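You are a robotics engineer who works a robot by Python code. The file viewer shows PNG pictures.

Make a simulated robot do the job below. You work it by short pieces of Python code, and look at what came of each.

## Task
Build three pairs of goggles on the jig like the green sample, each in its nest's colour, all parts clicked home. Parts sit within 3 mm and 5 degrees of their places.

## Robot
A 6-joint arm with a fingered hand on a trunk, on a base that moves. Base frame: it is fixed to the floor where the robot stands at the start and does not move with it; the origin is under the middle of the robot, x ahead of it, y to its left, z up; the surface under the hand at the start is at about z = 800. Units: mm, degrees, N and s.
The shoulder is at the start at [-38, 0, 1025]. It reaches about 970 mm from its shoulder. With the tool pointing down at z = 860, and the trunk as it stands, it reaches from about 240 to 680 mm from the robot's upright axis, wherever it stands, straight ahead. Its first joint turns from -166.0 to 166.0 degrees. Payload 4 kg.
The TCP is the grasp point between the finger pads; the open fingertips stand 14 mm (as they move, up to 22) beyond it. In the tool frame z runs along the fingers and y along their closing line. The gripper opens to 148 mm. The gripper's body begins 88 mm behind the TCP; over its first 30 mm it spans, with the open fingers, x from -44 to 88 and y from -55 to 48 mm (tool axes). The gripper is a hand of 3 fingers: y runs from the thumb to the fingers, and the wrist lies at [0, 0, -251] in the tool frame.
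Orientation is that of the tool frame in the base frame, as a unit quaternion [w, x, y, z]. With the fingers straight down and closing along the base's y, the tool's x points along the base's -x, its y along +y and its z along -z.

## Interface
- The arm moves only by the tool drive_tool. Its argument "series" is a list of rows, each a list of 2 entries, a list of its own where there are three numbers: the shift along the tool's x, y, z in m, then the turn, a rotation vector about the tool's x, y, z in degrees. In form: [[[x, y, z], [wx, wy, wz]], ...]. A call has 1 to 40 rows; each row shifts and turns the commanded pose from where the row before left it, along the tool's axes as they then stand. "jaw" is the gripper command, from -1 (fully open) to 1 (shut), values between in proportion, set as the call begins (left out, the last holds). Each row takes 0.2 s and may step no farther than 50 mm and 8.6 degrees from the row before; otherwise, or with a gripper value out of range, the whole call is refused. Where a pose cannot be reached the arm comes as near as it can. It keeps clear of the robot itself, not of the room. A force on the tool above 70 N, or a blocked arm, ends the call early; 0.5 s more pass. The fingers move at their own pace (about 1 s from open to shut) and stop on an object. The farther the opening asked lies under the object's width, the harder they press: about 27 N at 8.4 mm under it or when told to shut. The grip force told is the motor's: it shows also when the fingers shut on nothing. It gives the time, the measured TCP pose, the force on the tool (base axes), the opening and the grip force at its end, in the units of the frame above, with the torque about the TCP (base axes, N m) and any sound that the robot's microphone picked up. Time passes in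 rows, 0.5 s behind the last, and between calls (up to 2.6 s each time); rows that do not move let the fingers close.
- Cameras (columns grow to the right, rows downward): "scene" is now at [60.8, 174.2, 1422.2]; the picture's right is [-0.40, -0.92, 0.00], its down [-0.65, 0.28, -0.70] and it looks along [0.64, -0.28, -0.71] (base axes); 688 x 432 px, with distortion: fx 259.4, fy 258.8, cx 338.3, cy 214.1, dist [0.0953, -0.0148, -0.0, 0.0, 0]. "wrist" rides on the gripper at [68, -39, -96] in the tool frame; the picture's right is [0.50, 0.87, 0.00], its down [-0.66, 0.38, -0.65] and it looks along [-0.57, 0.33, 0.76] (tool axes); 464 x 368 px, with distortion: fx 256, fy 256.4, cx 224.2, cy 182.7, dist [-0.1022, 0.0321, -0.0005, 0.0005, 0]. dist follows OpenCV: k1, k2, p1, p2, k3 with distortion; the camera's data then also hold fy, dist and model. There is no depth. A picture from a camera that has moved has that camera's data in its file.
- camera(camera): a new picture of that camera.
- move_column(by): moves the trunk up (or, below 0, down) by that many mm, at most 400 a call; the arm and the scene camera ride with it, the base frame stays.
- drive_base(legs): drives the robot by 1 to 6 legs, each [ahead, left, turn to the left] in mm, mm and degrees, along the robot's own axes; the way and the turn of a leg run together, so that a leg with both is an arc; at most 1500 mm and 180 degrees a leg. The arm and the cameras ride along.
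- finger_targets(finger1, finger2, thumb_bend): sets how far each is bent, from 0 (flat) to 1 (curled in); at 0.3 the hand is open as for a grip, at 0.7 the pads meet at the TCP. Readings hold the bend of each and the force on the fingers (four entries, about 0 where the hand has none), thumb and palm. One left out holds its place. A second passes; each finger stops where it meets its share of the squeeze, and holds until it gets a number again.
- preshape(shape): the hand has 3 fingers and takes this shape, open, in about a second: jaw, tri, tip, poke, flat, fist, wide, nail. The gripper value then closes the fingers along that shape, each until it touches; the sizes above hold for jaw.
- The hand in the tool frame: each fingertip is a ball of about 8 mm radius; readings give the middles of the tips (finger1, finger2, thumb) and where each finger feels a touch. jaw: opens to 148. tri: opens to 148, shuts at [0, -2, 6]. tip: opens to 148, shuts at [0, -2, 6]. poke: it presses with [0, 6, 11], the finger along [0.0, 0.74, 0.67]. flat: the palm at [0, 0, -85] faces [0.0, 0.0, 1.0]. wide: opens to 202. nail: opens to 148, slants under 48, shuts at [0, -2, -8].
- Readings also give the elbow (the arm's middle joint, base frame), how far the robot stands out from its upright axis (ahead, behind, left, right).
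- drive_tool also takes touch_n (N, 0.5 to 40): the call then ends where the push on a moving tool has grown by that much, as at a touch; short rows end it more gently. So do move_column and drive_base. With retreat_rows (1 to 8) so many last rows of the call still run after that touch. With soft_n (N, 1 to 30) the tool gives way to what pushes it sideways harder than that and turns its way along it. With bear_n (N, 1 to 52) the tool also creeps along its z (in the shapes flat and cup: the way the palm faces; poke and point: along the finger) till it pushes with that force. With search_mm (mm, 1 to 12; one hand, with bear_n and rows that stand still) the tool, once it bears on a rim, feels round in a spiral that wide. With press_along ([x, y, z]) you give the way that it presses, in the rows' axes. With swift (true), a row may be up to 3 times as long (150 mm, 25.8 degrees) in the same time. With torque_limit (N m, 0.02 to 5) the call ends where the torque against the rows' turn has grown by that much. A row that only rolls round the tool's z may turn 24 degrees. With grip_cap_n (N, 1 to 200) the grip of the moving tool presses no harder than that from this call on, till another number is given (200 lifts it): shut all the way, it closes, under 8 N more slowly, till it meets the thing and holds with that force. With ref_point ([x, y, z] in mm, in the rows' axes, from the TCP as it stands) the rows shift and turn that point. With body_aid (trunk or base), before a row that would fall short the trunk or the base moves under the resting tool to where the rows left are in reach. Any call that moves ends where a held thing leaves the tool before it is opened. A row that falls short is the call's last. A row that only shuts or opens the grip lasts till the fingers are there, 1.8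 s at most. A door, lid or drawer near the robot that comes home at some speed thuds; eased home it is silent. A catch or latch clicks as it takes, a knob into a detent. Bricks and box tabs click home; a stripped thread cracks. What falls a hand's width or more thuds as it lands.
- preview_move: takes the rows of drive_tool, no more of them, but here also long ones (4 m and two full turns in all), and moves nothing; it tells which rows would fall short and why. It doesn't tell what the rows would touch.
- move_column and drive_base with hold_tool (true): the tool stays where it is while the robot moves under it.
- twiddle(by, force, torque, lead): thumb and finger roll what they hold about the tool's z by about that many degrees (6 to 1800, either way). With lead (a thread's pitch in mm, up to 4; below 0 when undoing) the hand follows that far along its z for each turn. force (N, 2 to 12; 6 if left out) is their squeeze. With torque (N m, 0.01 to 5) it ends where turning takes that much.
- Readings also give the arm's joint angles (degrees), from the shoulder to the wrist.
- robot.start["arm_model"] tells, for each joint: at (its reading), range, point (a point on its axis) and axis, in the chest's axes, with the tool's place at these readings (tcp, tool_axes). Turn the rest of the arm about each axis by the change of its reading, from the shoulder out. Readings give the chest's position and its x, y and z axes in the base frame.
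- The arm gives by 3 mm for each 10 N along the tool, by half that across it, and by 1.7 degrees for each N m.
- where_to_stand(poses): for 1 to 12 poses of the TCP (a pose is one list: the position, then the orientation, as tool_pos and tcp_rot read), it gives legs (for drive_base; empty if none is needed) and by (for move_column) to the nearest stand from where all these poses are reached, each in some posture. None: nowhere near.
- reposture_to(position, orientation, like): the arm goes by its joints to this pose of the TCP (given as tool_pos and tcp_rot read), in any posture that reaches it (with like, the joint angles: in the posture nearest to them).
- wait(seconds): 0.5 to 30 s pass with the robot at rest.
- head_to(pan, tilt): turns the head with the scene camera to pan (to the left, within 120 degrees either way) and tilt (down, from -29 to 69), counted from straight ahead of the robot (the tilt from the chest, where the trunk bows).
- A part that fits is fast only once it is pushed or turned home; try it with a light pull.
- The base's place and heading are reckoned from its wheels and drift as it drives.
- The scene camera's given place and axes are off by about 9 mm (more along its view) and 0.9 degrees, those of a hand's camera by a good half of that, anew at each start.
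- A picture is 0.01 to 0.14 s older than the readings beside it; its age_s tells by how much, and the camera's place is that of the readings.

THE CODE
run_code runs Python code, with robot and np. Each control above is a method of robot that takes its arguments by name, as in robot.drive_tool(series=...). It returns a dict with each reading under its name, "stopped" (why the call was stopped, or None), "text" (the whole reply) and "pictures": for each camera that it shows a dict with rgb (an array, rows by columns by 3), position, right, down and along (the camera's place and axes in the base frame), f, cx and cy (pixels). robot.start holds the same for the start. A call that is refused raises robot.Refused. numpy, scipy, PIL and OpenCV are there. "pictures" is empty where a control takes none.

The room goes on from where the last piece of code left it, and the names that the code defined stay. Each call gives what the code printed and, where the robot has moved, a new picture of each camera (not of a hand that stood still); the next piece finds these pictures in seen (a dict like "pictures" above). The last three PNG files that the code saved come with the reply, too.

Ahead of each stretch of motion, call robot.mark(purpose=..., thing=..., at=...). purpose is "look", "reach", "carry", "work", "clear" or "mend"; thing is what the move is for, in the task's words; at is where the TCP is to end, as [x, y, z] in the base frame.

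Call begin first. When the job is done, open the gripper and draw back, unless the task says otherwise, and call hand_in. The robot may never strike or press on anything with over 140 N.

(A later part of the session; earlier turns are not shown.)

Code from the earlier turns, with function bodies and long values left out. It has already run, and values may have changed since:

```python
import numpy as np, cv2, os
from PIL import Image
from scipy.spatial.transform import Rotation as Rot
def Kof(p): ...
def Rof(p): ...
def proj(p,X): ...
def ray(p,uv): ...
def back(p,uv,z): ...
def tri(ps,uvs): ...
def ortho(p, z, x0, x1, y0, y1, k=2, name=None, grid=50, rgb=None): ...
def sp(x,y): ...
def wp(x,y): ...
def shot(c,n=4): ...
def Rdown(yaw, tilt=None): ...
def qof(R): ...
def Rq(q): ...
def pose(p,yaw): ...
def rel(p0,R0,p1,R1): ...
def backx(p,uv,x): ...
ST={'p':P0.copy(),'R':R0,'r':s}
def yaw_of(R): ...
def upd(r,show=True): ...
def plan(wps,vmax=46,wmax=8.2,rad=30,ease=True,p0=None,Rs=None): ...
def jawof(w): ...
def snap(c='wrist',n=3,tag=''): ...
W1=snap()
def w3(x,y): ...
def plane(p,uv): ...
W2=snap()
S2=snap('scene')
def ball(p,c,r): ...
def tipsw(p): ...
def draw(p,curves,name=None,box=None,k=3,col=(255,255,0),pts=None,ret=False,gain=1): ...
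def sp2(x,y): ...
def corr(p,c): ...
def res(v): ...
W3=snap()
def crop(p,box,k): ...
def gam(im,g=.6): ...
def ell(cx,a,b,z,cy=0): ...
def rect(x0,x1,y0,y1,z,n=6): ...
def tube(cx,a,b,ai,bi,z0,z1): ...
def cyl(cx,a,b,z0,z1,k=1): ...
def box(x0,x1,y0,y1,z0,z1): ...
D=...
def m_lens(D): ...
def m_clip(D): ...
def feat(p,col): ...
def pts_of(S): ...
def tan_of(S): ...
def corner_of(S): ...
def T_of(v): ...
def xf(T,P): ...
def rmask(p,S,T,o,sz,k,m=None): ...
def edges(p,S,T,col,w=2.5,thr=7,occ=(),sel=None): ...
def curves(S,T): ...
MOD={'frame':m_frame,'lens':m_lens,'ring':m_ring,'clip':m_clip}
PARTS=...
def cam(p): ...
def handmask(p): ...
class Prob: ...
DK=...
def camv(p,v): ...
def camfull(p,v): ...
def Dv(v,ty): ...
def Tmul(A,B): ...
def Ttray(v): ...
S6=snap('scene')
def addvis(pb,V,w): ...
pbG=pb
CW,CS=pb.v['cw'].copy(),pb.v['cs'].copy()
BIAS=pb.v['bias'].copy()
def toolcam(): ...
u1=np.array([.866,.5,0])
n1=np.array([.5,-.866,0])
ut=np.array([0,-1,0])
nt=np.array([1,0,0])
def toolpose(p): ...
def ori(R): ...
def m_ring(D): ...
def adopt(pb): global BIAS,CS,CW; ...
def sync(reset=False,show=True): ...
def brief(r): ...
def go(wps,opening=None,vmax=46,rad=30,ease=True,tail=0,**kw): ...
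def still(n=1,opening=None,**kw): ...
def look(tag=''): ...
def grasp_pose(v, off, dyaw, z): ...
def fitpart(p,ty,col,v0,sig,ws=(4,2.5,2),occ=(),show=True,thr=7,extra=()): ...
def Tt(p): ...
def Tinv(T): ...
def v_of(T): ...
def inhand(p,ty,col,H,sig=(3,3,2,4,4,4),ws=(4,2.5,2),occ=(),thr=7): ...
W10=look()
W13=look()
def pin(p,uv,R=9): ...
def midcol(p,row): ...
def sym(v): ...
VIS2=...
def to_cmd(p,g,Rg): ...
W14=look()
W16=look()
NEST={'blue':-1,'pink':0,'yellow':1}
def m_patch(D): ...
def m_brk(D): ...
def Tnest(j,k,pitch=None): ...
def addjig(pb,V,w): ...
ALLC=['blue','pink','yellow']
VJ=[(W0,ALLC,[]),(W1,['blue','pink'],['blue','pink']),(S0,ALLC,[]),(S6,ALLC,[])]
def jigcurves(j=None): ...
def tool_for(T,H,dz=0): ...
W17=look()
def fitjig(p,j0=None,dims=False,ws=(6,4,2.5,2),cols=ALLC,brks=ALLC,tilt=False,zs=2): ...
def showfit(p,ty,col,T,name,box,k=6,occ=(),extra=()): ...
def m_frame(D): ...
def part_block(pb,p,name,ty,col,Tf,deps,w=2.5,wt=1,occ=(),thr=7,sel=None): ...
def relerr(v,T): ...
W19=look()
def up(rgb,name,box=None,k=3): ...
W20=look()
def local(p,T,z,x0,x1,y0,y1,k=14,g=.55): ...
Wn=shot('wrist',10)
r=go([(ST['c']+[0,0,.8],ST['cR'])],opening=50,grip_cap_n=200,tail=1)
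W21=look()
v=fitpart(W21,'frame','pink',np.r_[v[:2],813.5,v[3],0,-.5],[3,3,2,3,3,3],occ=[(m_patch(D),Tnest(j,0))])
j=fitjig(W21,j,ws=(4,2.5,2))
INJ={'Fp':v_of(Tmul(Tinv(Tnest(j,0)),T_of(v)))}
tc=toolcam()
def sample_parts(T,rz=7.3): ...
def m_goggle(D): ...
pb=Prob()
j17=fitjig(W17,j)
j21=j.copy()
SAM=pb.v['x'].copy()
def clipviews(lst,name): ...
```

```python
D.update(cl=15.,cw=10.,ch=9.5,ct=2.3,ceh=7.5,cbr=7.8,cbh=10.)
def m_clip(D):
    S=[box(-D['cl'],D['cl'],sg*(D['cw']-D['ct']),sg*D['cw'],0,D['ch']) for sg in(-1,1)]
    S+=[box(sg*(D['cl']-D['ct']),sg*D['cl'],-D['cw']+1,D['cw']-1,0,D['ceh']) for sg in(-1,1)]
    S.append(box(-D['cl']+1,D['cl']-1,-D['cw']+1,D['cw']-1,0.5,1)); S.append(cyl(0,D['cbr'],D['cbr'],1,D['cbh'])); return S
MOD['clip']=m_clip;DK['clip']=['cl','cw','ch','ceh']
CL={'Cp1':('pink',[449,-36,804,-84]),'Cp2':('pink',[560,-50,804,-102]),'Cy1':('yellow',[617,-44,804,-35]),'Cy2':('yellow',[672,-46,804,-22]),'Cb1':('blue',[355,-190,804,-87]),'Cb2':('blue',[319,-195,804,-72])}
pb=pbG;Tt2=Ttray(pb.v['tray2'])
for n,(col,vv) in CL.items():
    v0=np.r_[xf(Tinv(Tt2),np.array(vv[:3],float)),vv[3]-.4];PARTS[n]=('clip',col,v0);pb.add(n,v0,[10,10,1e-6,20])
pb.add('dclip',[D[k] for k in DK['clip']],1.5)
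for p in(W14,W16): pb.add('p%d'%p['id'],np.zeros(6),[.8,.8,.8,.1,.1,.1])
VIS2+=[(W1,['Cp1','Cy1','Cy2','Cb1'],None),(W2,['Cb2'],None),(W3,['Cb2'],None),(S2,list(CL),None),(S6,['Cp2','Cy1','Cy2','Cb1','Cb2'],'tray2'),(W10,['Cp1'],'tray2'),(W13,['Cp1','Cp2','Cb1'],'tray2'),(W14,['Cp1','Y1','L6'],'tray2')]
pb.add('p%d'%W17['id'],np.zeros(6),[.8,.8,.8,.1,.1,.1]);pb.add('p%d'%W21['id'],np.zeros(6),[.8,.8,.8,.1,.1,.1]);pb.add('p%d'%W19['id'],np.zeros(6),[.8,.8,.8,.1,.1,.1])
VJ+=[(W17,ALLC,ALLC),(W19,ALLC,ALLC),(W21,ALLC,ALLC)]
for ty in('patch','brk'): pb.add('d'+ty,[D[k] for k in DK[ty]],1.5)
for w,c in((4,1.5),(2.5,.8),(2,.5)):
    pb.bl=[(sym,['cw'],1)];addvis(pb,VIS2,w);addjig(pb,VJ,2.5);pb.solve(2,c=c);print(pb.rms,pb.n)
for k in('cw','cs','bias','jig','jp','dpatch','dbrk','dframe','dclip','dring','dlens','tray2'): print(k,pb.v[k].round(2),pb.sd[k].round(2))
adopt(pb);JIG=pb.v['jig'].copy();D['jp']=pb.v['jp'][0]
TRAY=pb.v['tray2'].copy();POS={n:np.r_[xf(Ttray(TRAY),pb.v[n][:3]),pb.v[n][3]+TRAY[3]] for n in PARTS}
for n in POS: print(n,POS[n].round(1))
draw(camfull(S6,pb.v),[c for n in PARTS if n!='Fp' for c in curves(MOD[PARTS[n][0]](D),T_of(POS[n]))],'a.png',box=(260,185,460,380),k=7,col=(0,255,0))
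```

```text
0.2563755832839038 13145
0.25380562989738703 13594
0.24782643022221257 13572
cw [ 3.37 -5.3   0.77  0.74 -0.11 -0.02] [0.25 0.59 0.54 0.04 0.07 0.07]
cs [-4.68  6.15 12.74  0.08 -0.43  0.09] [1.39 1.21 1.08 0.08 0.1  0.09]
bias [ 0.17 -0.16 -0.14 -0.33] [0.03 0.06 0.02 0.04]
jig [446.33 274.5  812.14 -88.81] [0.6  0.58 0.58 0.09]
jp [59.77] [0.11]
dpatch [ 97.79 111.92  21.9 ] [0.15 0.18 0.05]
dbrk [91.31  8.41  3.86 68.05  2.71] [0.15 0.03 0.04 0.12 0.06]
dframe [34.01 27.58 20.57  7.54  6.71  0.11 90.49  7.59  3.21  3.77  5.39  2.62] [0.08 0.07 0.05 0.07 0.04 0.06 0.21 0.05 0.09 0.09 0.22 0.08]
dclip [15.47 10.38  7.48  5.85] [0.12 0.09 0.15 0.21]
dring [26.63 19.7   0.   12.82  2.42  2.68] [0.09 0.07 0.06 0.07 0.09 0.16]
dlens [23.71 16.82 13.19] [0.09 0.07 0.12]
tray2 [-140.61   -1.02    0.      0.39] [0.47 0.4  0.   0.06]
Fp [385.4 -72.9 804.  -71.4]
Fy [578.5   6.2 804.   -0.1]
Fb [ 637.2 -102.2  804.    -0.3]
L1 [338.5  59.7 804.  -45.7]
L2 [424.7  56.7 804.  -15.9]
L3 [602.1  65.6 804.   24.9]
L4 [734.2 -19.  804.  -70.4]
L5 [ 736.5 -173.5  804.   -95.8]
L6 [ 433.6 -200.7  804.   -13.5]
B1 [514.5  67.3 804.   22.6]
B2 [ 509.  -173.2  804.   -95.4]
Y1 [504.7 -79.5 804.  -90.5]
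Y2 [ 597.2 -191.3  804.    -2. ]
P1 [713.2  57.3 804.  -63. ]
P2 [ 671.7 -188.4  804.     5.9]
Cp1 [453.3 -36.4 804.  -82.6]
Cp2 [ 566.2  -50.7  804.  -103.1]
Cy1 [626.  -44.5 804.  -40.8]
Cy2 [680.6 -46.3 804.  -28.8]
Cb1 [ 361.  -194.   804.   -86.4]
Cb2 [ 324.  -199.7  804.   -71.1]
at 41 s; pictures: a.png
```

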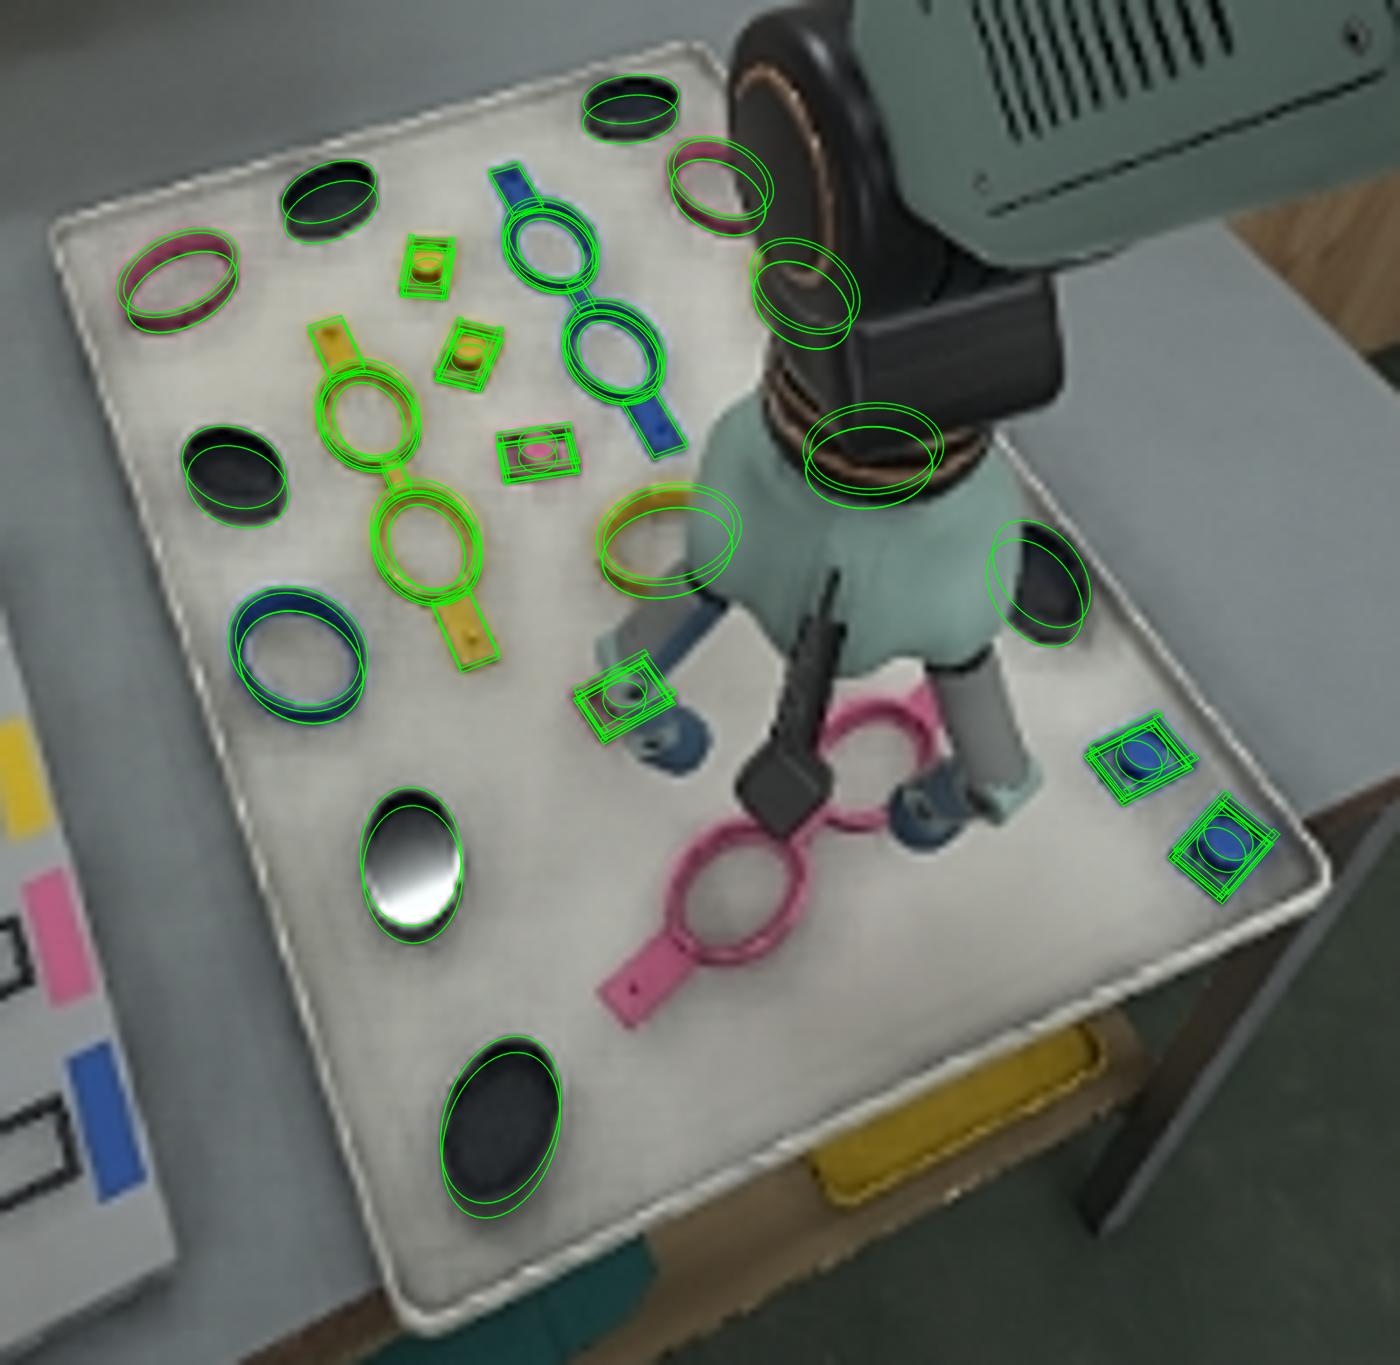

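```python
from scipy.spatial import cKDTree
# tray rim: top outer edge from several views
Tt2=Ttray(TRAY)
for z in(816,819,822):
    a=back(camfull(W2,pbG.v),[w3(886,5),w3(443,718)],z);b=back(camfull(W3,pbG.v),[w3(1005,3),w3(394,880)],z)
    print(z,'front outer',a.round(1).tolist(),b.round(1).tolist())
    a=back(camfull(W2,pbG.v),[w3(520,757),w3(900,876)],z);b=back(camfull(W3,pbG.v),[w3(520,926),w3(900,1003)],z);c=back(camfull(W1,pbG.v),[w3(250,578),w3(500,836)],z)
    print(z,'right',a.round(1).tolist(),b.round(1).tolist(),c.round(1).tolist())
ortho(camfull(S6,pbG.v),819,280,790,-260,130,2.6,'a.png',grid=20)
```

```text
816 front outer [[436.4, 18.8, 816.0], [438.3, -213.9, 816.0]] [[435.9, 18.5, 816.0], [437.6, -210.8, 816.0]]
816 right [[470.3, -222.5, 816.0], [658.2, -228.7, 816.0]] [[479.8, -221.4, 816.0], [632.1, -220.7, 816.0]] [[482.9, -217.6, 816.0], [758.6, -222.7, 816.0]]
819 front outer [[435.7, 18.7, 819.0], [437.5, -209.5, 819.0]] [[434.8, 18.1, 819.0], [436.5, -203.9, 819.0]]
819 right [[468.9, -217.9, 819.0], [653.1, -224.1, 819.0]] [[477.3, -214.1, 819.0], [624.8, -213.4, 819.0]] [[481.0, -214.4, 819.0], [753.7, -219.5, 819.0]]
822 front outer [[434.9, 18.6, 822.0], [436.8, -205.2, 822.0]] [[433.8, 17.8, 822.0], [435.4, -196.9, 822.0]]
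822 right [[467.5, -213.4, 822.0], [648.1, -219.4, 822.0]] [[474.9, -206.8, 822.0], [617.5, -206.1, 822.0]] [[479.2, -211.2, 822.0], [748.9, -216.2, 822.0]]
at 41 s; pictures: a.png
```

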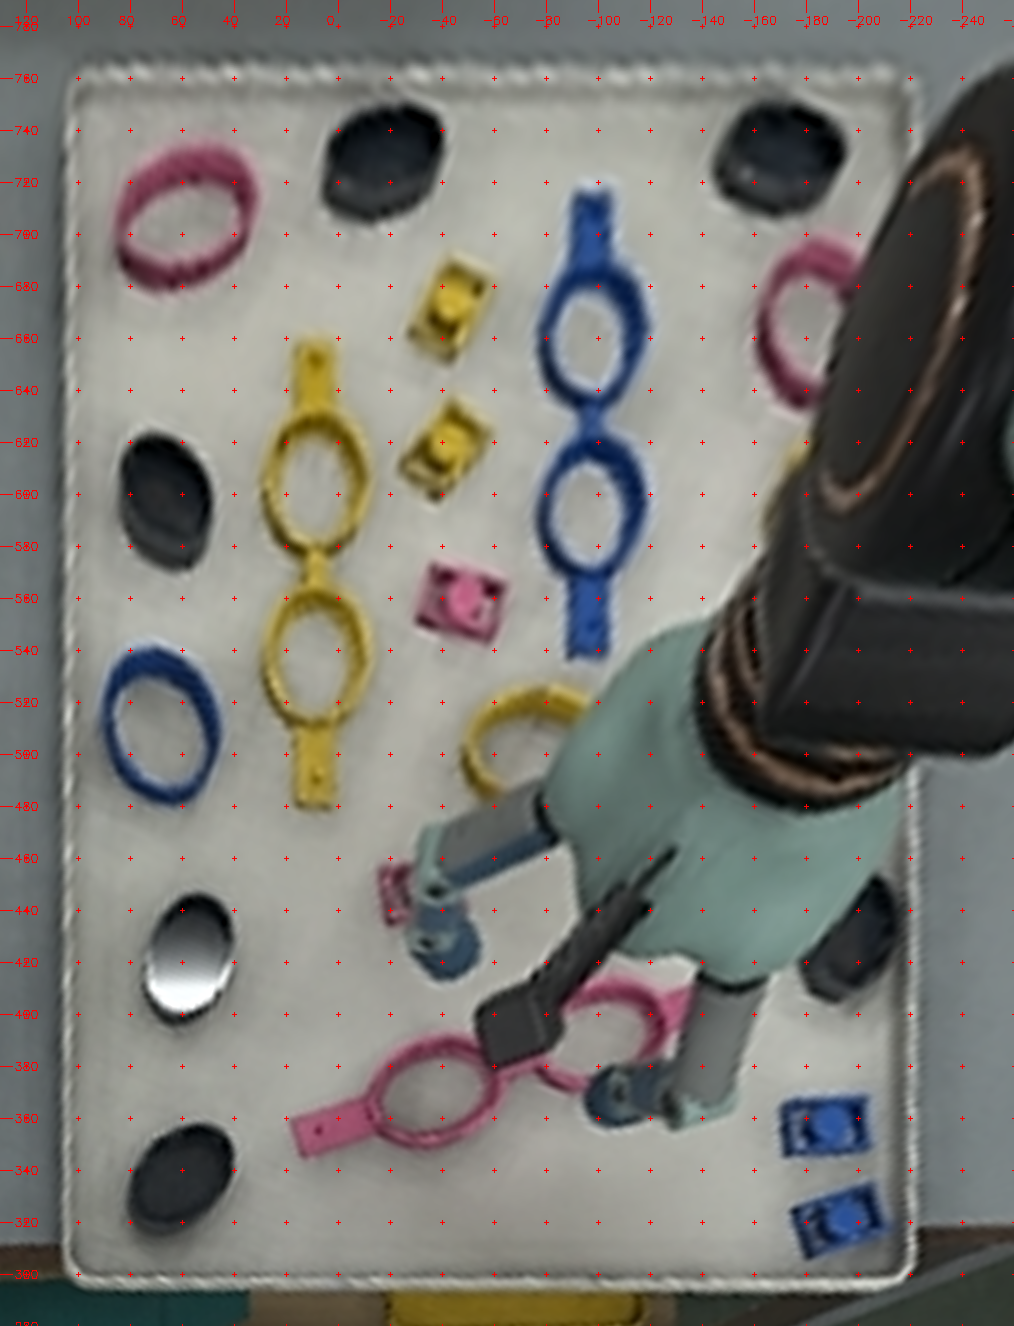

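```python
def fingers(shape,r):
    out=[]
    for i,u in enumerate(([.866,.5],[-.866,.5],[0,-1])):
        ri=r[i] if np.ndim(r) else r
        if shape=='jaw':
            xs=[8,23,27,45,58,82]
            J1=([26,39.1,43.3,57.8,66.5,77.9],[-8,-10.1,-10.5,-12.9,-15,-16.4]) if i<2 else ([21,33.9,37.6,51.4,60.5,77.8],[-13,-14.7,-15.1,-17,-17.4,-17.5])
            J2=([42,52,55,63,66,66],[-39,-42.5,-43,-47.3,-49,-49.2]);Tz=6
        else:
            xs=[8,29,33,35,45,82];J1=([29,50,53.3,53.5,60,78],[-16,-16.4,-17,-17.3,-17,-17]);J2=([48,64,65.3,65.3,66,66],[-43,-47.5,-48.5,-48.6,-49,-49]);Tz=np.interp(ri,[32,35,46],[-8,-4.5,6])
        pts=np.array([[ri,Tz],[np.interp(ri,xs,J1[0]),np.interp(ri,xs,J1[1])],[np.interp(ri,xs,J2[0]),np.interp(ri,xs,J2[1])]]);rad=[9.2,10.5,12]
        for a in(0,1):
            for t in np.linspace(0,1,9): 
                q=pts[a]*(1-t)+pts[a+1]*t; out.append([q[0]*u[0],q[0]*u[1],q[1],rad[a]*(1-t)+rad[a+1]*t,i])
    return np.array(out)
def dense(c,step=1.5):
    c=np.vstack([c,c[:1]]);L=np.r_[0,np.cumsum(np.linalg.norm(np.diff(c,axis=0),axis=1))];t=np.arange(0,L[-1],step);return np.c_[[np.interp(t,L,c[:,k]) for k in range(3)]].T
def cloud(ty,T): return np.vstack([xf(T,dense(c)) for so in MOD[ty](D) for c in so])
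TRAYSH=np.zeros(2)
def traywall():
    P=np.vstack([dense(rect(300-o,763+o,-220.5-o,102+o,z)) for o,z in((0,813.5),(2,815),(4,813.5),(-1,809))]);P[:,1]+=(P[:,0]-450)*.003;P[:,:2]+=TRAYSH;return P
ONTRAY=set(PARTS)-{'Fp'}
def clouds_tray(skip=()):
    c={n:cloud(PARTS[n][0],T_of(POS[n])) for n in ONTRAY if n not in skip};c['wall']=traywall();return {k:cKDTree(v) for k,v in c.items()}
def clear(trees,p,R,shape,r):
    F=fingers(shape,r);P=p+R.apply(F[:,:3]);out=[]
    for k,t in trees.items():
        d=t.query(P)[0]-F[:,3];i=np.argmin(d);out.append((round(float(d[i]),1),k,int(F[i,4])))
    return sorted(out)[:3]
for n in('Fb','Fy'):
    for dy in(0,180):
        for side in(-34,34):
            g_,R_=grasp_pose(POS[n],(side,-3),dy,806.3);print(n,dy,side,g_.round(),clear(clouds_tray([n]),g_,R_,'nail',33.5))
```

```text
Fb 0 -34 [603. -99. 806.] [(2.6, 'Cp2', 0), (7.9, 'Y2', 2), (9.2, 'Cy1', 1)]
Fb 0 34 [671. -99. 806.] [(4.6, 'P2', 2), (5.6, 'Cy1', 0), (13.8, 'Cy2', 1)]
Fb 180 -34 [ 671. -105.  806.] [(-1.1, 'Cy2', 2), (14.0, 'L5', 0), (19.5, 'Cy1', 2)]
Fb 180 34 [ 603. -105.  806.] [(4.9, 'Cy1', 2), (18.2, 'Cp2', 2), (26.9, 'B2', 1)]
Fy 0 -34 [544.   9. 806.] [(1.1, 'B1', 0), (3.0, 'L3', 1), (6.1, 'Cp2', 2)]
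Fy 0 34 [612.   9. 806.] [(-2.3, 'Cy1', 2), (12.2, 'L3', 0), (23.8, 'Cp2', 2)]
Fy 180 -34 [612.   3. 806.] [(-6.6, 'L3', 2), (5.8, 'Cp2', 1), (8.4, 'Cy2', 0)]
Fy 180 34 [544.   3. 806.] [(-1.2, 'B1', 2), (10.2, 'Cp2', 0), (17.2, 'Cy1', 0)]
at 41 s; pictures: none, as the robot has not moved
```

```python
def mid_R(Ra,Rb,t): return Rdown(yaw_lin(Ra,Rb,t))
YAW={'c':yaw_of(ST['cR'])}
def route(g,yaw,zt=852,up0=14,down=True):
    "from the present command up, across and down to g; the hand turns on the way (yaw is unwrapped)"
    c=ST['c'];y0=yaw_of(ST['cR']);y0+=360*np.round((YAW['c']-y0)/360);YAW['c']=yaw
    g=np.array(g,float);d=g[:2]-c[:2];L=np.linalg.norm(d);u=d/max(L,1e-6);a=min(35,L/3);b=min(25,L/3)
    A=np.r_[c[:2],min(c[2]+up0,zt)];B=np.r_[c[:2]+u*a,zt];C=np.r_[g[:2]-u*b,zt];M=(B+C)/2
    return [(A,ST['cR']),(B,Rdown(y0+(yaw-y0)*.08)),(M,Rdown(y0+(yaw-y0)*.52)),(C,Rdown(y0+(yaw-y0)*.96)),(g,Rdown(yaw))]
def near(yaw,ref): return yaw+360*np.round((ref-yaw)/360)
g,Rg=grasp_pose(POS['Fb'],(-34,-3),0,828)
robot.mark(purpose='reach',thing='blue frame',at=[g[0],g[1],806])
r=go(route(g,yaw_of(Rg)),opening=51,rad=25)
W22=look();v=fitpart(W22,'frame','blue',POS['Fb'],[5,5,1,5],ws=(7,4,2.5,2))
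def refit(p,names,ws=(6,4,2.5,2),zs=.7):
    for n in names:
        print(n,end='');v=fitpart(p,PARTS[n][0],PARTS[n][1],np.r_[POS[n][:2],804.3,POS[n][3]],[3,3,zs,4],ws=ws);POS[n]=v
refit(W22,['Cp2','Cy1','Cy2'])
draw(cam(W22),curves(m_frame(D),T_of(v))+[c for n in['Cp2','Cy1','Cy2'] for c in curves(m_clip(D),T_of(POS[n]))],'a.png',col=(0,255,0))
```

```text
t 44.5 F [0.3, 0.3, 0.5] T [-0.01, 0.0, 0.0] open 50.2 grip 0.1 ff [0.0, 0.1, 0.0] stop None 
   at [601.5 -99.2 825.8] [-0.32  0.11  0.14] off cmd [-1.7 -0.2 -2.2] [-0.06  0.11  0.14]
   fit frame [ 636.2  -101.76  803.76   -0.46] sd [0.06 0.04 0.08 0.04] rms 0.30 n 282
Cp2   fit clip [ 564.99  -51.6   804.25 -104.3 ] sd [0.25 0.48 0.69 1.49] rms 0.09 n 9
Cy1   fit clip [624.86 -44.86 804.1  -39.85] sd [0.38 0.42 0.46 0.65] rms 0.37 n 56
Cy2   fit clip [680.59 -48.31 804.17 -34.46] sd [0.92 0.73 0.65 1.94] rms 0.49 n 20
at 44 s; pictures: scene, wrist, a.png
```

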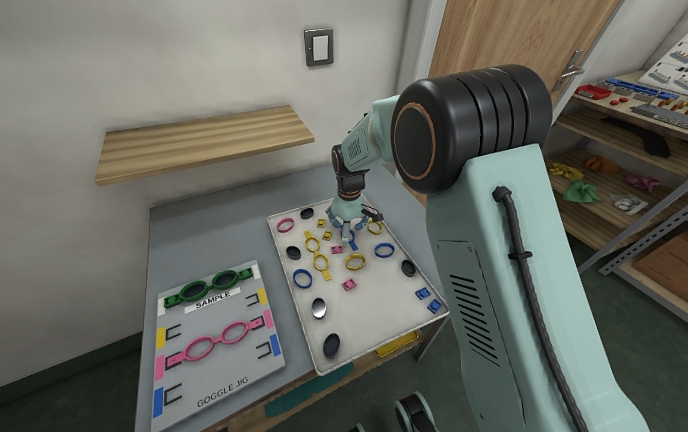

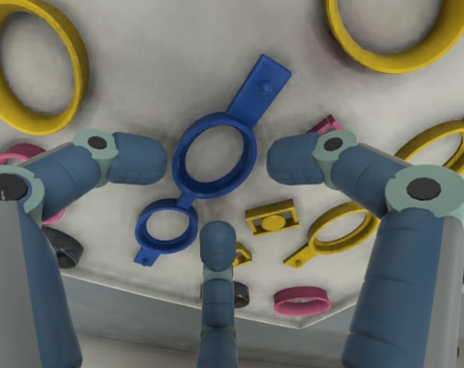

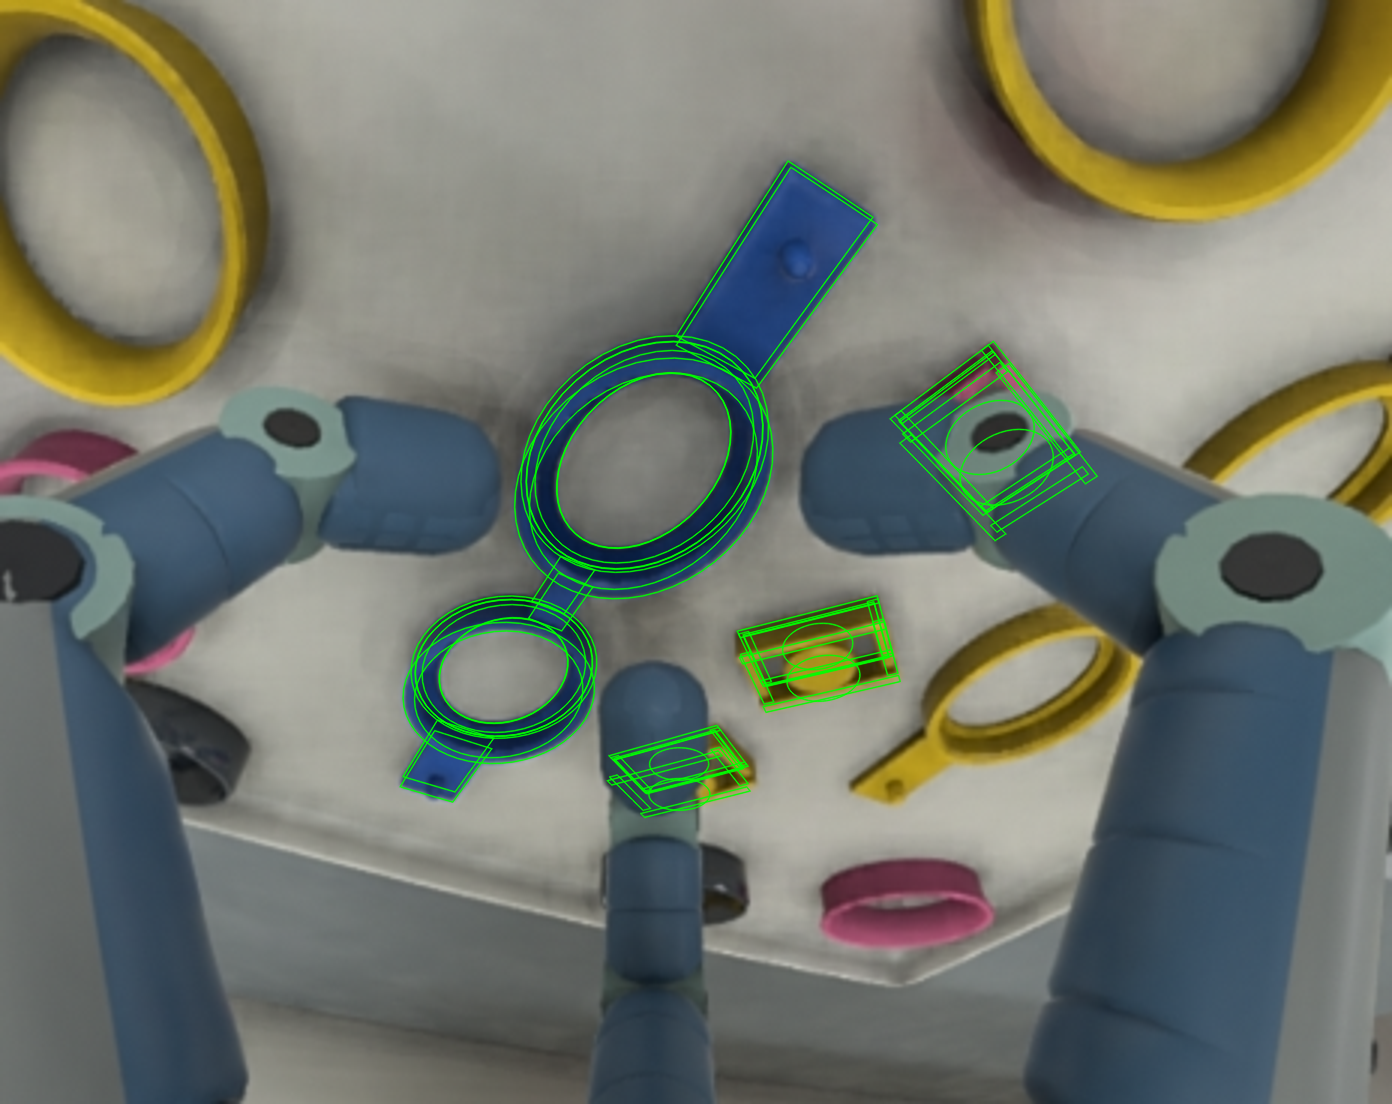

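```python
POS['Fb']=v;POS['Cy2'][[0,1,3]]=[680.6,-46.3,-28.8];POS['Cp2'][[0,1,3]]=[566,-50.9,-103.3]
g,Rg=to_cmd(W22,*grasp_pose(v,(-34,-3.3),0,v[2]+1.9))
r=go([(g+[0,0,10],Rg),(g,Rg)],vmax=9,rad=4)
W23=look();v=fitpart(W23,'frame','blue',v,[3,3,1,3]);H=Tmul(Tinv(Tt(W23)),T_of(v));print(H[0])
r=still(1,opening=0,grip_cap_n=5,bear_n=3);print(r['fingertips'])
W24=look();H,v=inhand(W24,'frame','blue',Tmul(Tinv(Tt(W24)),T_of(v)),ws=(6,4,2.5,2))
up(W24['rgb']*1.5,'a.png',(110,50,340,300),4)
```

```text
t 45.7 F [0.5, 0.4, -0.1] T [-0.03, -0.01, -0.01] open 50.2 grip 0.1 ff [0.0, 0.1, 0.1] stop None 
   at [604.3 -97.9 807. ] [-0.49  0.17  0.11] off cmd [ 0.4  0.1 -0.9] [-0.09  0.17  0.11]
   fit frame [ 637.   -101.68  804.63   -0.52] sd [0.05 0.03 0.06 0.03] rms 0.37 n 260
[-32.70232052  -3.49560068   2.44166214]
t 46.9 F [-0.2, 1.4, 2.6] T [0.01, 0.05, -0.03] open 44.8 grip 5.5 ff [4.0, 3.0, 3.6] stop None {'touch': [[20.3, 7.7, -2.6], [-21.6, 6.4, -1.9], [1.3, -25.4, -5.7]]}
   at [603.  -97.3 805.9] [-0.48  0.16  0.1 ] off cmd [0. 0. 0.] [0. 0. 0.]
[[24.0, 14.7, -8.6], [-22.8, 13.5, -9.2], [-0.1, -30.2, -7.8]]
   fit frame [ 636.07 -101.88  804.74   -0.37    0.42   -0.03] sd [0.07 0.04 0.07 0.04 0.2  0.07] rms 0.29 n 249
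   in hand [-33.11  -4.3    1.21] angles [0.12 0.32 0.14]
at 47 s; pictures: scene, wrist, a.png
```

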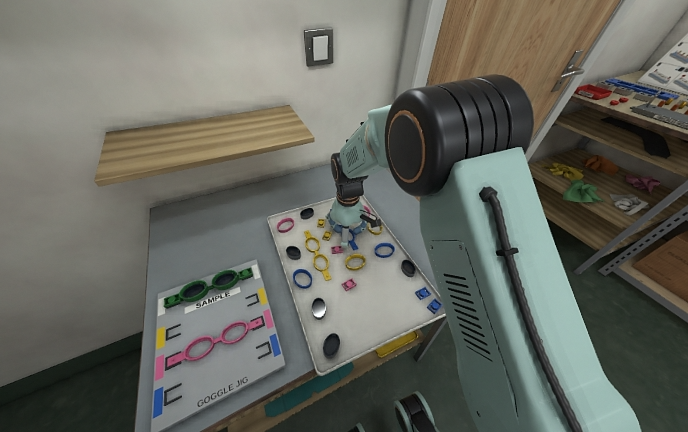

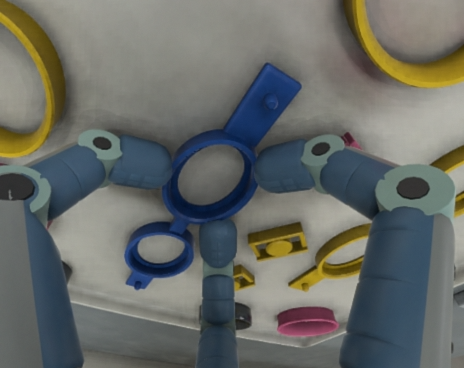

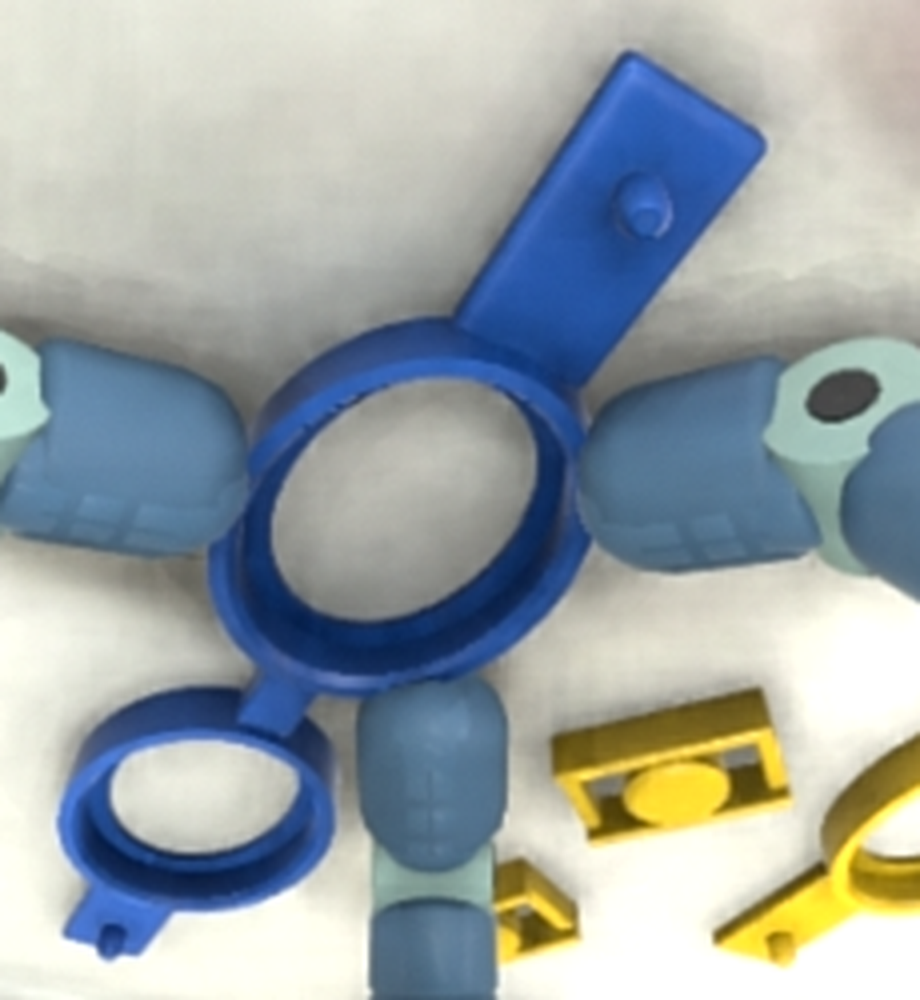

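```python
r=still(2,bear_n=5);print(r['fingertips'])
W24=look();H,v=inhand(W24,'frame','blue',H)
g,Rg=tool_for(Tnest(JIG,-1),H,13);print(g,yaw_of(Rg))
robot.mark(purpose='carry',thing='blue frame',at=list(g-[0,0,13]))
r=go([(ST['c']+[0,0,20],ST['cR'])],vmax=8);print(r['fingertips'])
W25=look();H,v=inhand(W25,'frame','blue',H)
```

```text
t 47.5 F [0.9, 0.4, 4.0] T [0.04, 0.01, 0.0] open 44.8 grip 5.4 ff [4.3, 3.5, 4.2] stop None {'mean force': [0.16, 0.15, 2.95], 'touch': [[20.6, 8.4, -3.4], [-19.3, 8.3, -3.9], [0.6, -24.5, -6.8]]}
   at [603.3 -98.3 804.9] [-0.35  0.2   0.04] off cmd [0. 0. 0.] [0. 0. 0.]
[[24.0, 14.7, -8.6], [-22.8, 13.5, -9.2], [-0.1, -30.2, -7.8]]
   fit frame [ 636.35 -102.87  804.34   -0.26    0.18   -0.09] sd [0.07 0.04 0.07 0.04 0.19 0.07] rms 0.33 n 249
   in hand [-33.11  -4.42   0.64] angles [0.09 0.14 0.11]
[390.34629555 306.43631409 825.78185488] -88.89444820833216
t 48.6 F [0.5, 0.1, -0.3] T [-0.01, 0.03, 0.01] open 43.9 grip 4.7 ff [3.2, 2.3, 4.1] stop None {'touch': [[21.0, 8.2, -2.7], [-19.9, 7.2, -2.4], [0.7, -26.1, -5.4]]}
   at [603.6 -98.  823.8] [-0.53  0.16 -0.03] off cmd [ 0.4  0.3 -1.1] [-0.18 -0.04 -0.07]
[[22.8, 13.4, -8.3], [-22.4, 14.6, -9.4], [-0.1, -30.2, -7.8]]
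   fit frame [ 636.74 -103.99  820.65   -1.73   -2.8     1.89] sd [0.07 0.04 0.08 0.04 0.18 0.07] rms 0.27 n 243
   in hand [-33.16  -5.72   3.21] angles [-1.25 -2.78  2.05]
at 49 s; pictures: scene, wrist
```

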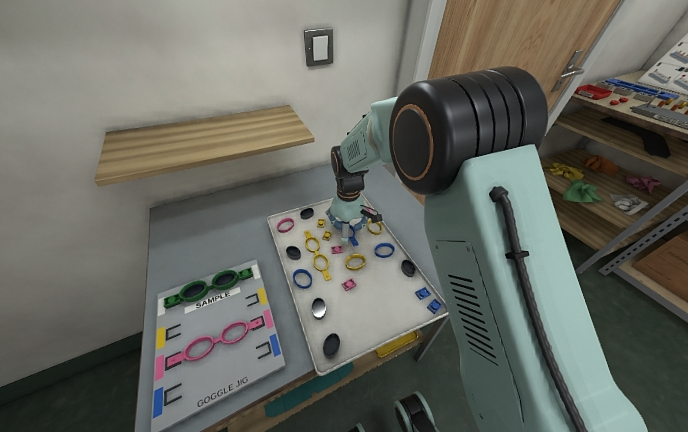

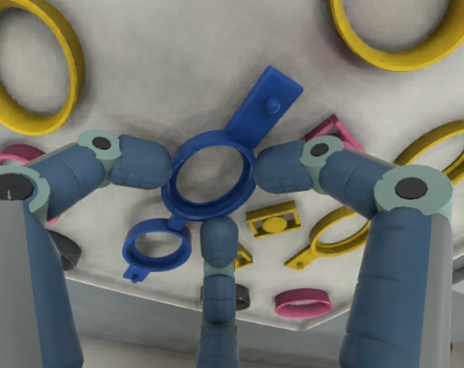

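```python
def tool_full(T,H,dz=0,tilt=(0,0)):
    "tool pose that puts the held part at T (dz above), leaving the given tilt"
    Tp=Tmul(T,T_of([0,0,dz,0,tilt[0],tilt[1]]));Tx=Tmul(Tp,Tinv(H));return Tx[0],Rot.from_matrix(Tx[1])
def to_cmd(p,g,Rg):
    dy=yaw_of(ST['cR'])-yaw_of(p['qR']);dy=(dy+180)%360-180
    return ST['c']+(np.array(g)-p['q']),Rot.from_euler('z',dy,degrees=True)*Rg
def carry(g,Rg,yaw=None,zt=852,up0=6,vmax=42,**kw):
    y=near(yaw_of(Rg),YAW['c'] if yaw is None else yaw);w=route(g,y,zt,up0);w[-1]=(np.array(g),Rg);return go(w,vmax=vmax,rad=25,**kw)
g,Rg=tool_full(Tnest(JIG,-1),H,11,(-1.5,.6));print(g,ori(Rg))
r=carry(g,Rg,zt=856)
def checkframe(k,col,held=True):
    global H,j,v
    p=look();j0=np.r_[JIG[:4]]
    if held: H,v=inhand(p,'frame',col,H,occ=[(m_patch(D),Tnest(j0,k))],ws=(5,4,2.5,2))
    else: v=fitpart(p,'frame',col,np.r_[v[:2],v[2]-.5,v[3],0,0],[3,3,2,3,3,3],occ=[(m_patch(D),Tnest(j0,k))],ws=(5,4,2.5,2))
    p['occ']=[(m_frame(D),T_of(v))]+[(m_frame(D),Tnest(j0,NEST[PARTS[n][1]])) for n in INJ if n[0]=='F']
    j=fitjig(p,j0);return p,relerr(v,Tnest(j,k))
W26,e=checkframe(-1,'blue')
draw(cam(W26),jigcurves(j)+curves(m_frame(D),T_of(v)),'a.png',col=(0,255,0),gain=1.3)
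```

```text
[390.82113113 306.69210347 825.62106358] [-87.57   1.3   -1.42]
t 51.7 F [0.4, -0.6, -0.2] T [0.03, -0.03, -0.02] open 44.1 grip 5.4 ff [3.0, 2.3, 4.3] stop None {'touch': [[21.0, 7.4, -2.9], [-21.9, 7.6, -1.9], [1.0, -25.6, -6.1]]}
   at [392.7 304.2 826.1] [-87.98   1.07  -1.35] off cmd [ 1.9 -2.5  0.5] [-0.41 -0.23  0.07]
   fit frame [387.62 270.81 824.06 -89.3   -1.2    0.28] sd [0.04 0.07 0.08 0.05 0.19 0.07] rms 0.31 n 201
   in hand [-33.11  -6.31   2.72] angles [-1.33 -2.25  1.65]
   jig [446.71 273.06 812.65 -88.79   0.12   0.  ] sd [0.05 0.02 0.06 0.02 0.04 0.03] rms 0.22 n 303
   part in its place: along 1.00 across 0.67 up 11.54 yaw -0.51 tilt -1.3 0.3
at 52 s; pictures: scene, wrist, a.png
```

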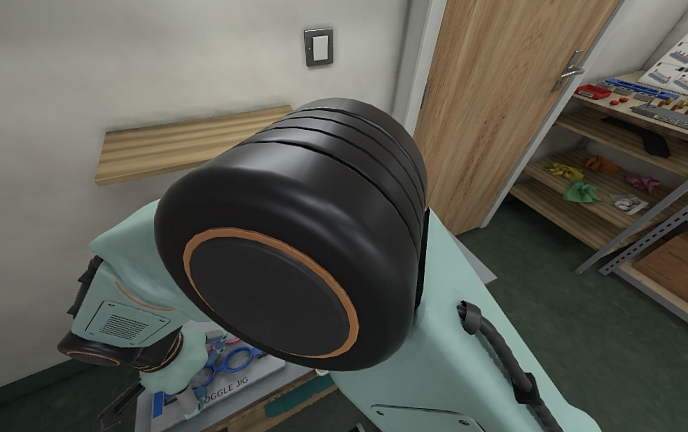

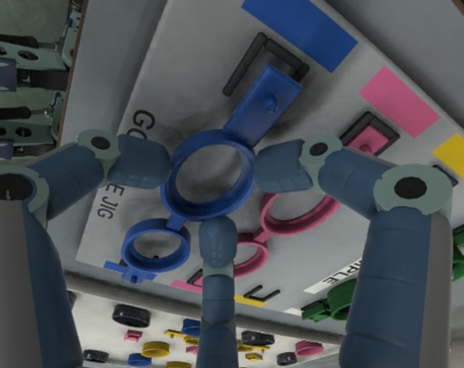

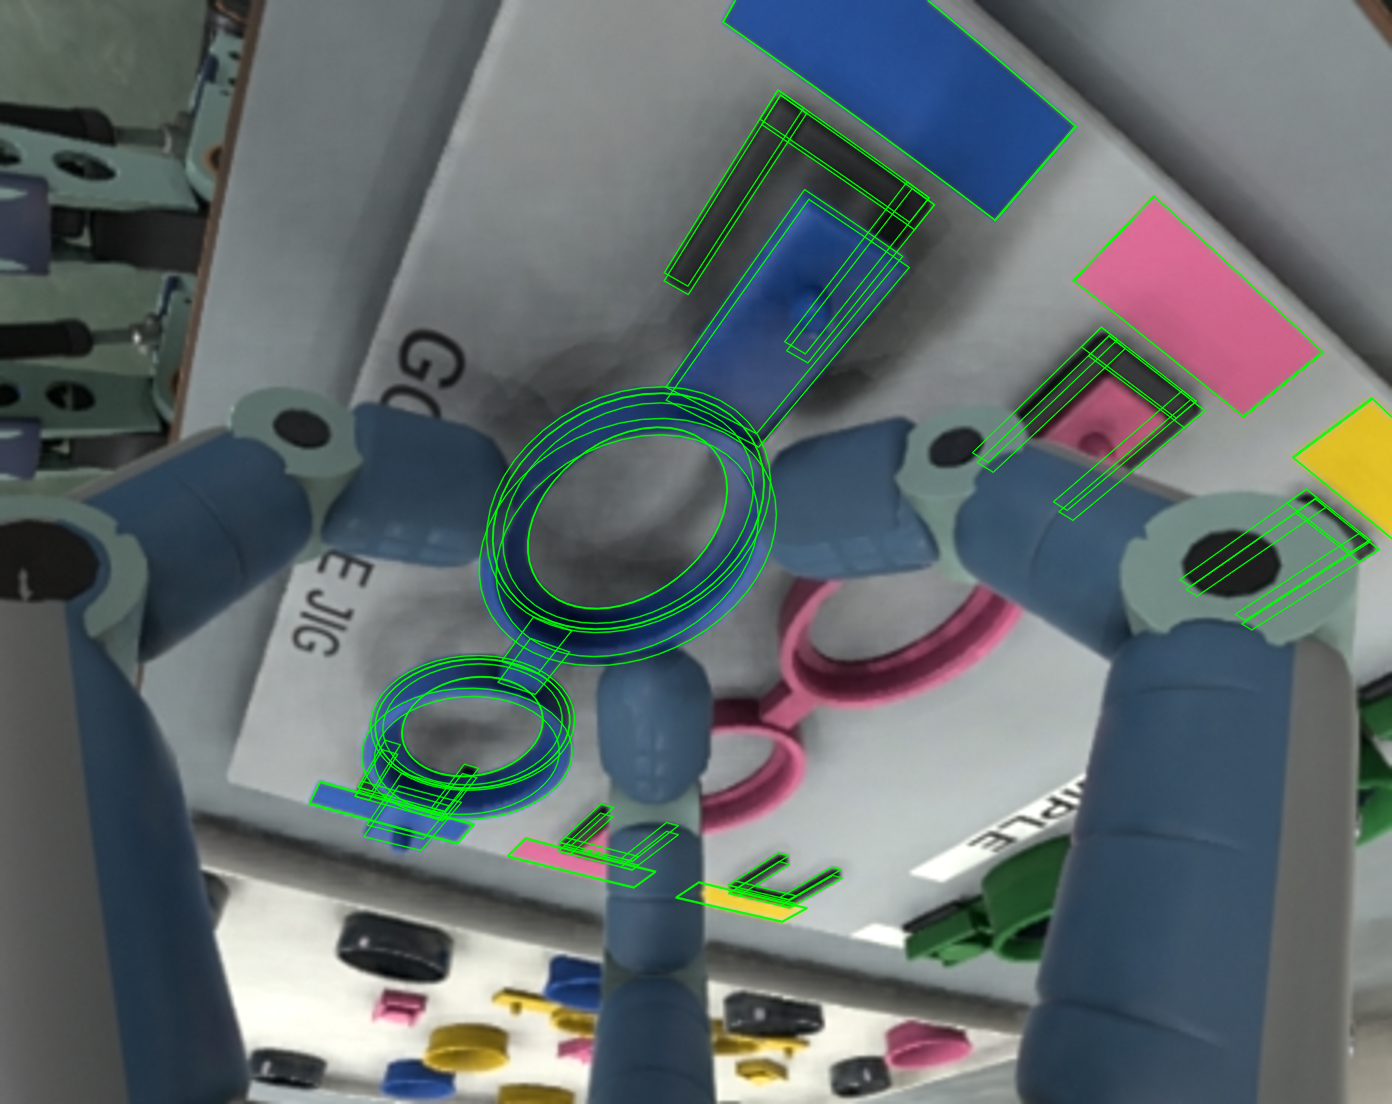

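```python
W27,e=checkframe(-1,'blue');sync()
g,Rg=to_cmd(W27,*tool_full(Tmul(Tnest(j,-1),T_of([-.2,0,0,0])),H,4.6,(-1.3,.4)))
r=go([(g,Rg)],vmax=6)
W28,e=checkframe(-1,'blue')
```

```text
fit frame [387.63 270.77 824.02 -89.28  -1.23   0.22] sd [0.04 0.07 0.08 0.05 0.19 0.07] rms 0.30 n 199
   in hand [-33.15  -6.3    2.77] angles [-1.31 -2.28  1.58]
   jig [446.72 273.06 812.65 -88.79   0.12   0.  ] sd [0.05 0.02 0.06 0.02 0.04 0.03] rms 0.22 n 303
   part in its place: along 1.05 across 0.67 up 11.49 yaw -0.49 tilt -1.4 0.2
   at [392.7 304.2 826.1] [-87.98   1.07  -1.35] off cmd [ 1.9 -2.5  0.5] [-0.41 -0.23  0.07]
t 52.6 F [0.5, -1.2, -1.1] T [0.01, 0.05, 0.01] open 44.1 grip 5.0 ff [3.2, 2.0, 4.6] stop None {'touch': [[20.5, 6.8, -3.3], [-19.6, 6.8, -2.0], [1.0, -25.4, -5.7]]}
   at [391.6 308.9 819.7] [-87.37   0.96  -1.25] off cmd [1.7 0.9 0.8] [-0.28 -0.17 -0.1 ]
   fit frame [387.13 275.48 817.39 -87.94  -0.86   0.6 ] sd [0.04 0.08 0.08 0.04 0.2  0.07] rms 0.27 n 208
   in hand [-33.12  -5.99   2.95] angles [-0.59 -1.77  1.89]
   jig [446.59 276.01 812.3  -88.73   0.04  -0.02] sd [0.05 0.02 0.05 0.02 0.04 0.02] rms 0.26 n 292
   part in its place: along -0.79 across 0.32 up 5.13 yaw 0.78 tilt -0.9 0.6
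at 53 s; pictures: scene, wrist
```

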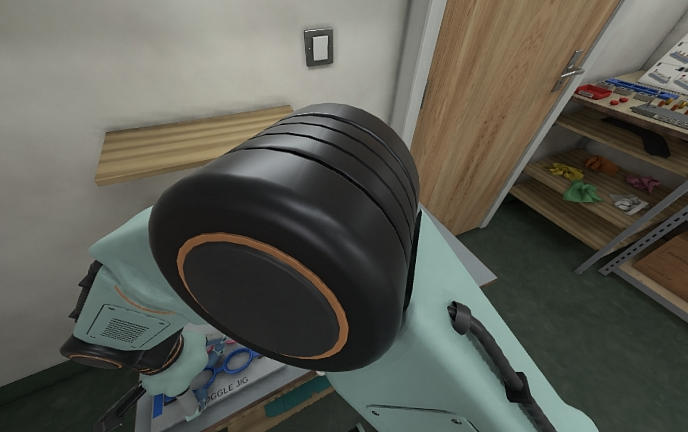

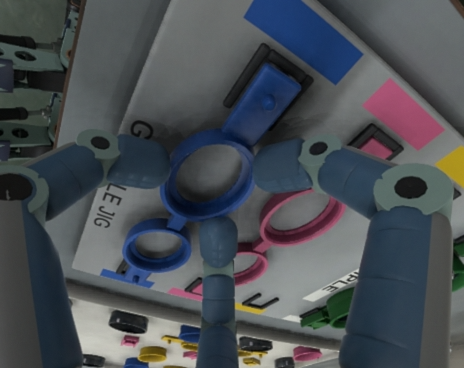

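```python
g,Rg=to_cmd(W28,*tool_full(Tmul(Tnest(j,-1),T_of([-.25,0,0,0])),H,0,(-.9,.6)))
r=go([(g+[0,0,4.3],Rg),(g+[0,0,-1.5],Rg)],vmax=2,ease=False,rad=.5,touch_n=2)
W29,e=checkframe(-1,'blue')
def tabs(p,k,name='a.png'): Image.fromarray(np.vstack([local(p,Tnest(j,k),3,-102,-55,-17,17,18),local(p,Tnest(j,k),3,58,105,-17,17,18,.7)])).save(name)
tabs(W29,-1)
```

```text
t 53.8 F [1.0, 0.2, 0.4] T [0.02, 0.03, 0.02] open 44.2 grip 5.1 ff [3.3, 2.3, 4.8] stop stopped in row 4: the force on the tool changed by as much as was asked; the commanded pose now lies on the row's line, as far along as the tool got {'touch': [[21.1, 6.7, -3.2], [-21.0, 5.1, -1.9], [1.0, -26.1, -5.9]]}
   at [391.3 305.9 816.6] [-87.87   0.97  -1.15] off cmd [0. 0. 0.] [0. 0. 0.]
   fit frame [386.26 272.41 813.99 -88.67  -0.97   0.99] sd [0.04 0.07 0.08 0.04 0.19 0.07] rms 0.21 n 205
   in hand [-33.21  -6.31   3.17] angles [-0.83 -1.91  2.16]
   jig [446.65 273.93 811.95 -88.76   0.08   0.06] sd [0.05 0.02 0.05 0.02 0.04 0.02] rms 0.25 n 294
   part in its place: along 0.21 across -0.63 up 2.12 yaw 0.08 tilt -1.0 0.9
at 54 s; pictures: scene, wrist, a.png
```

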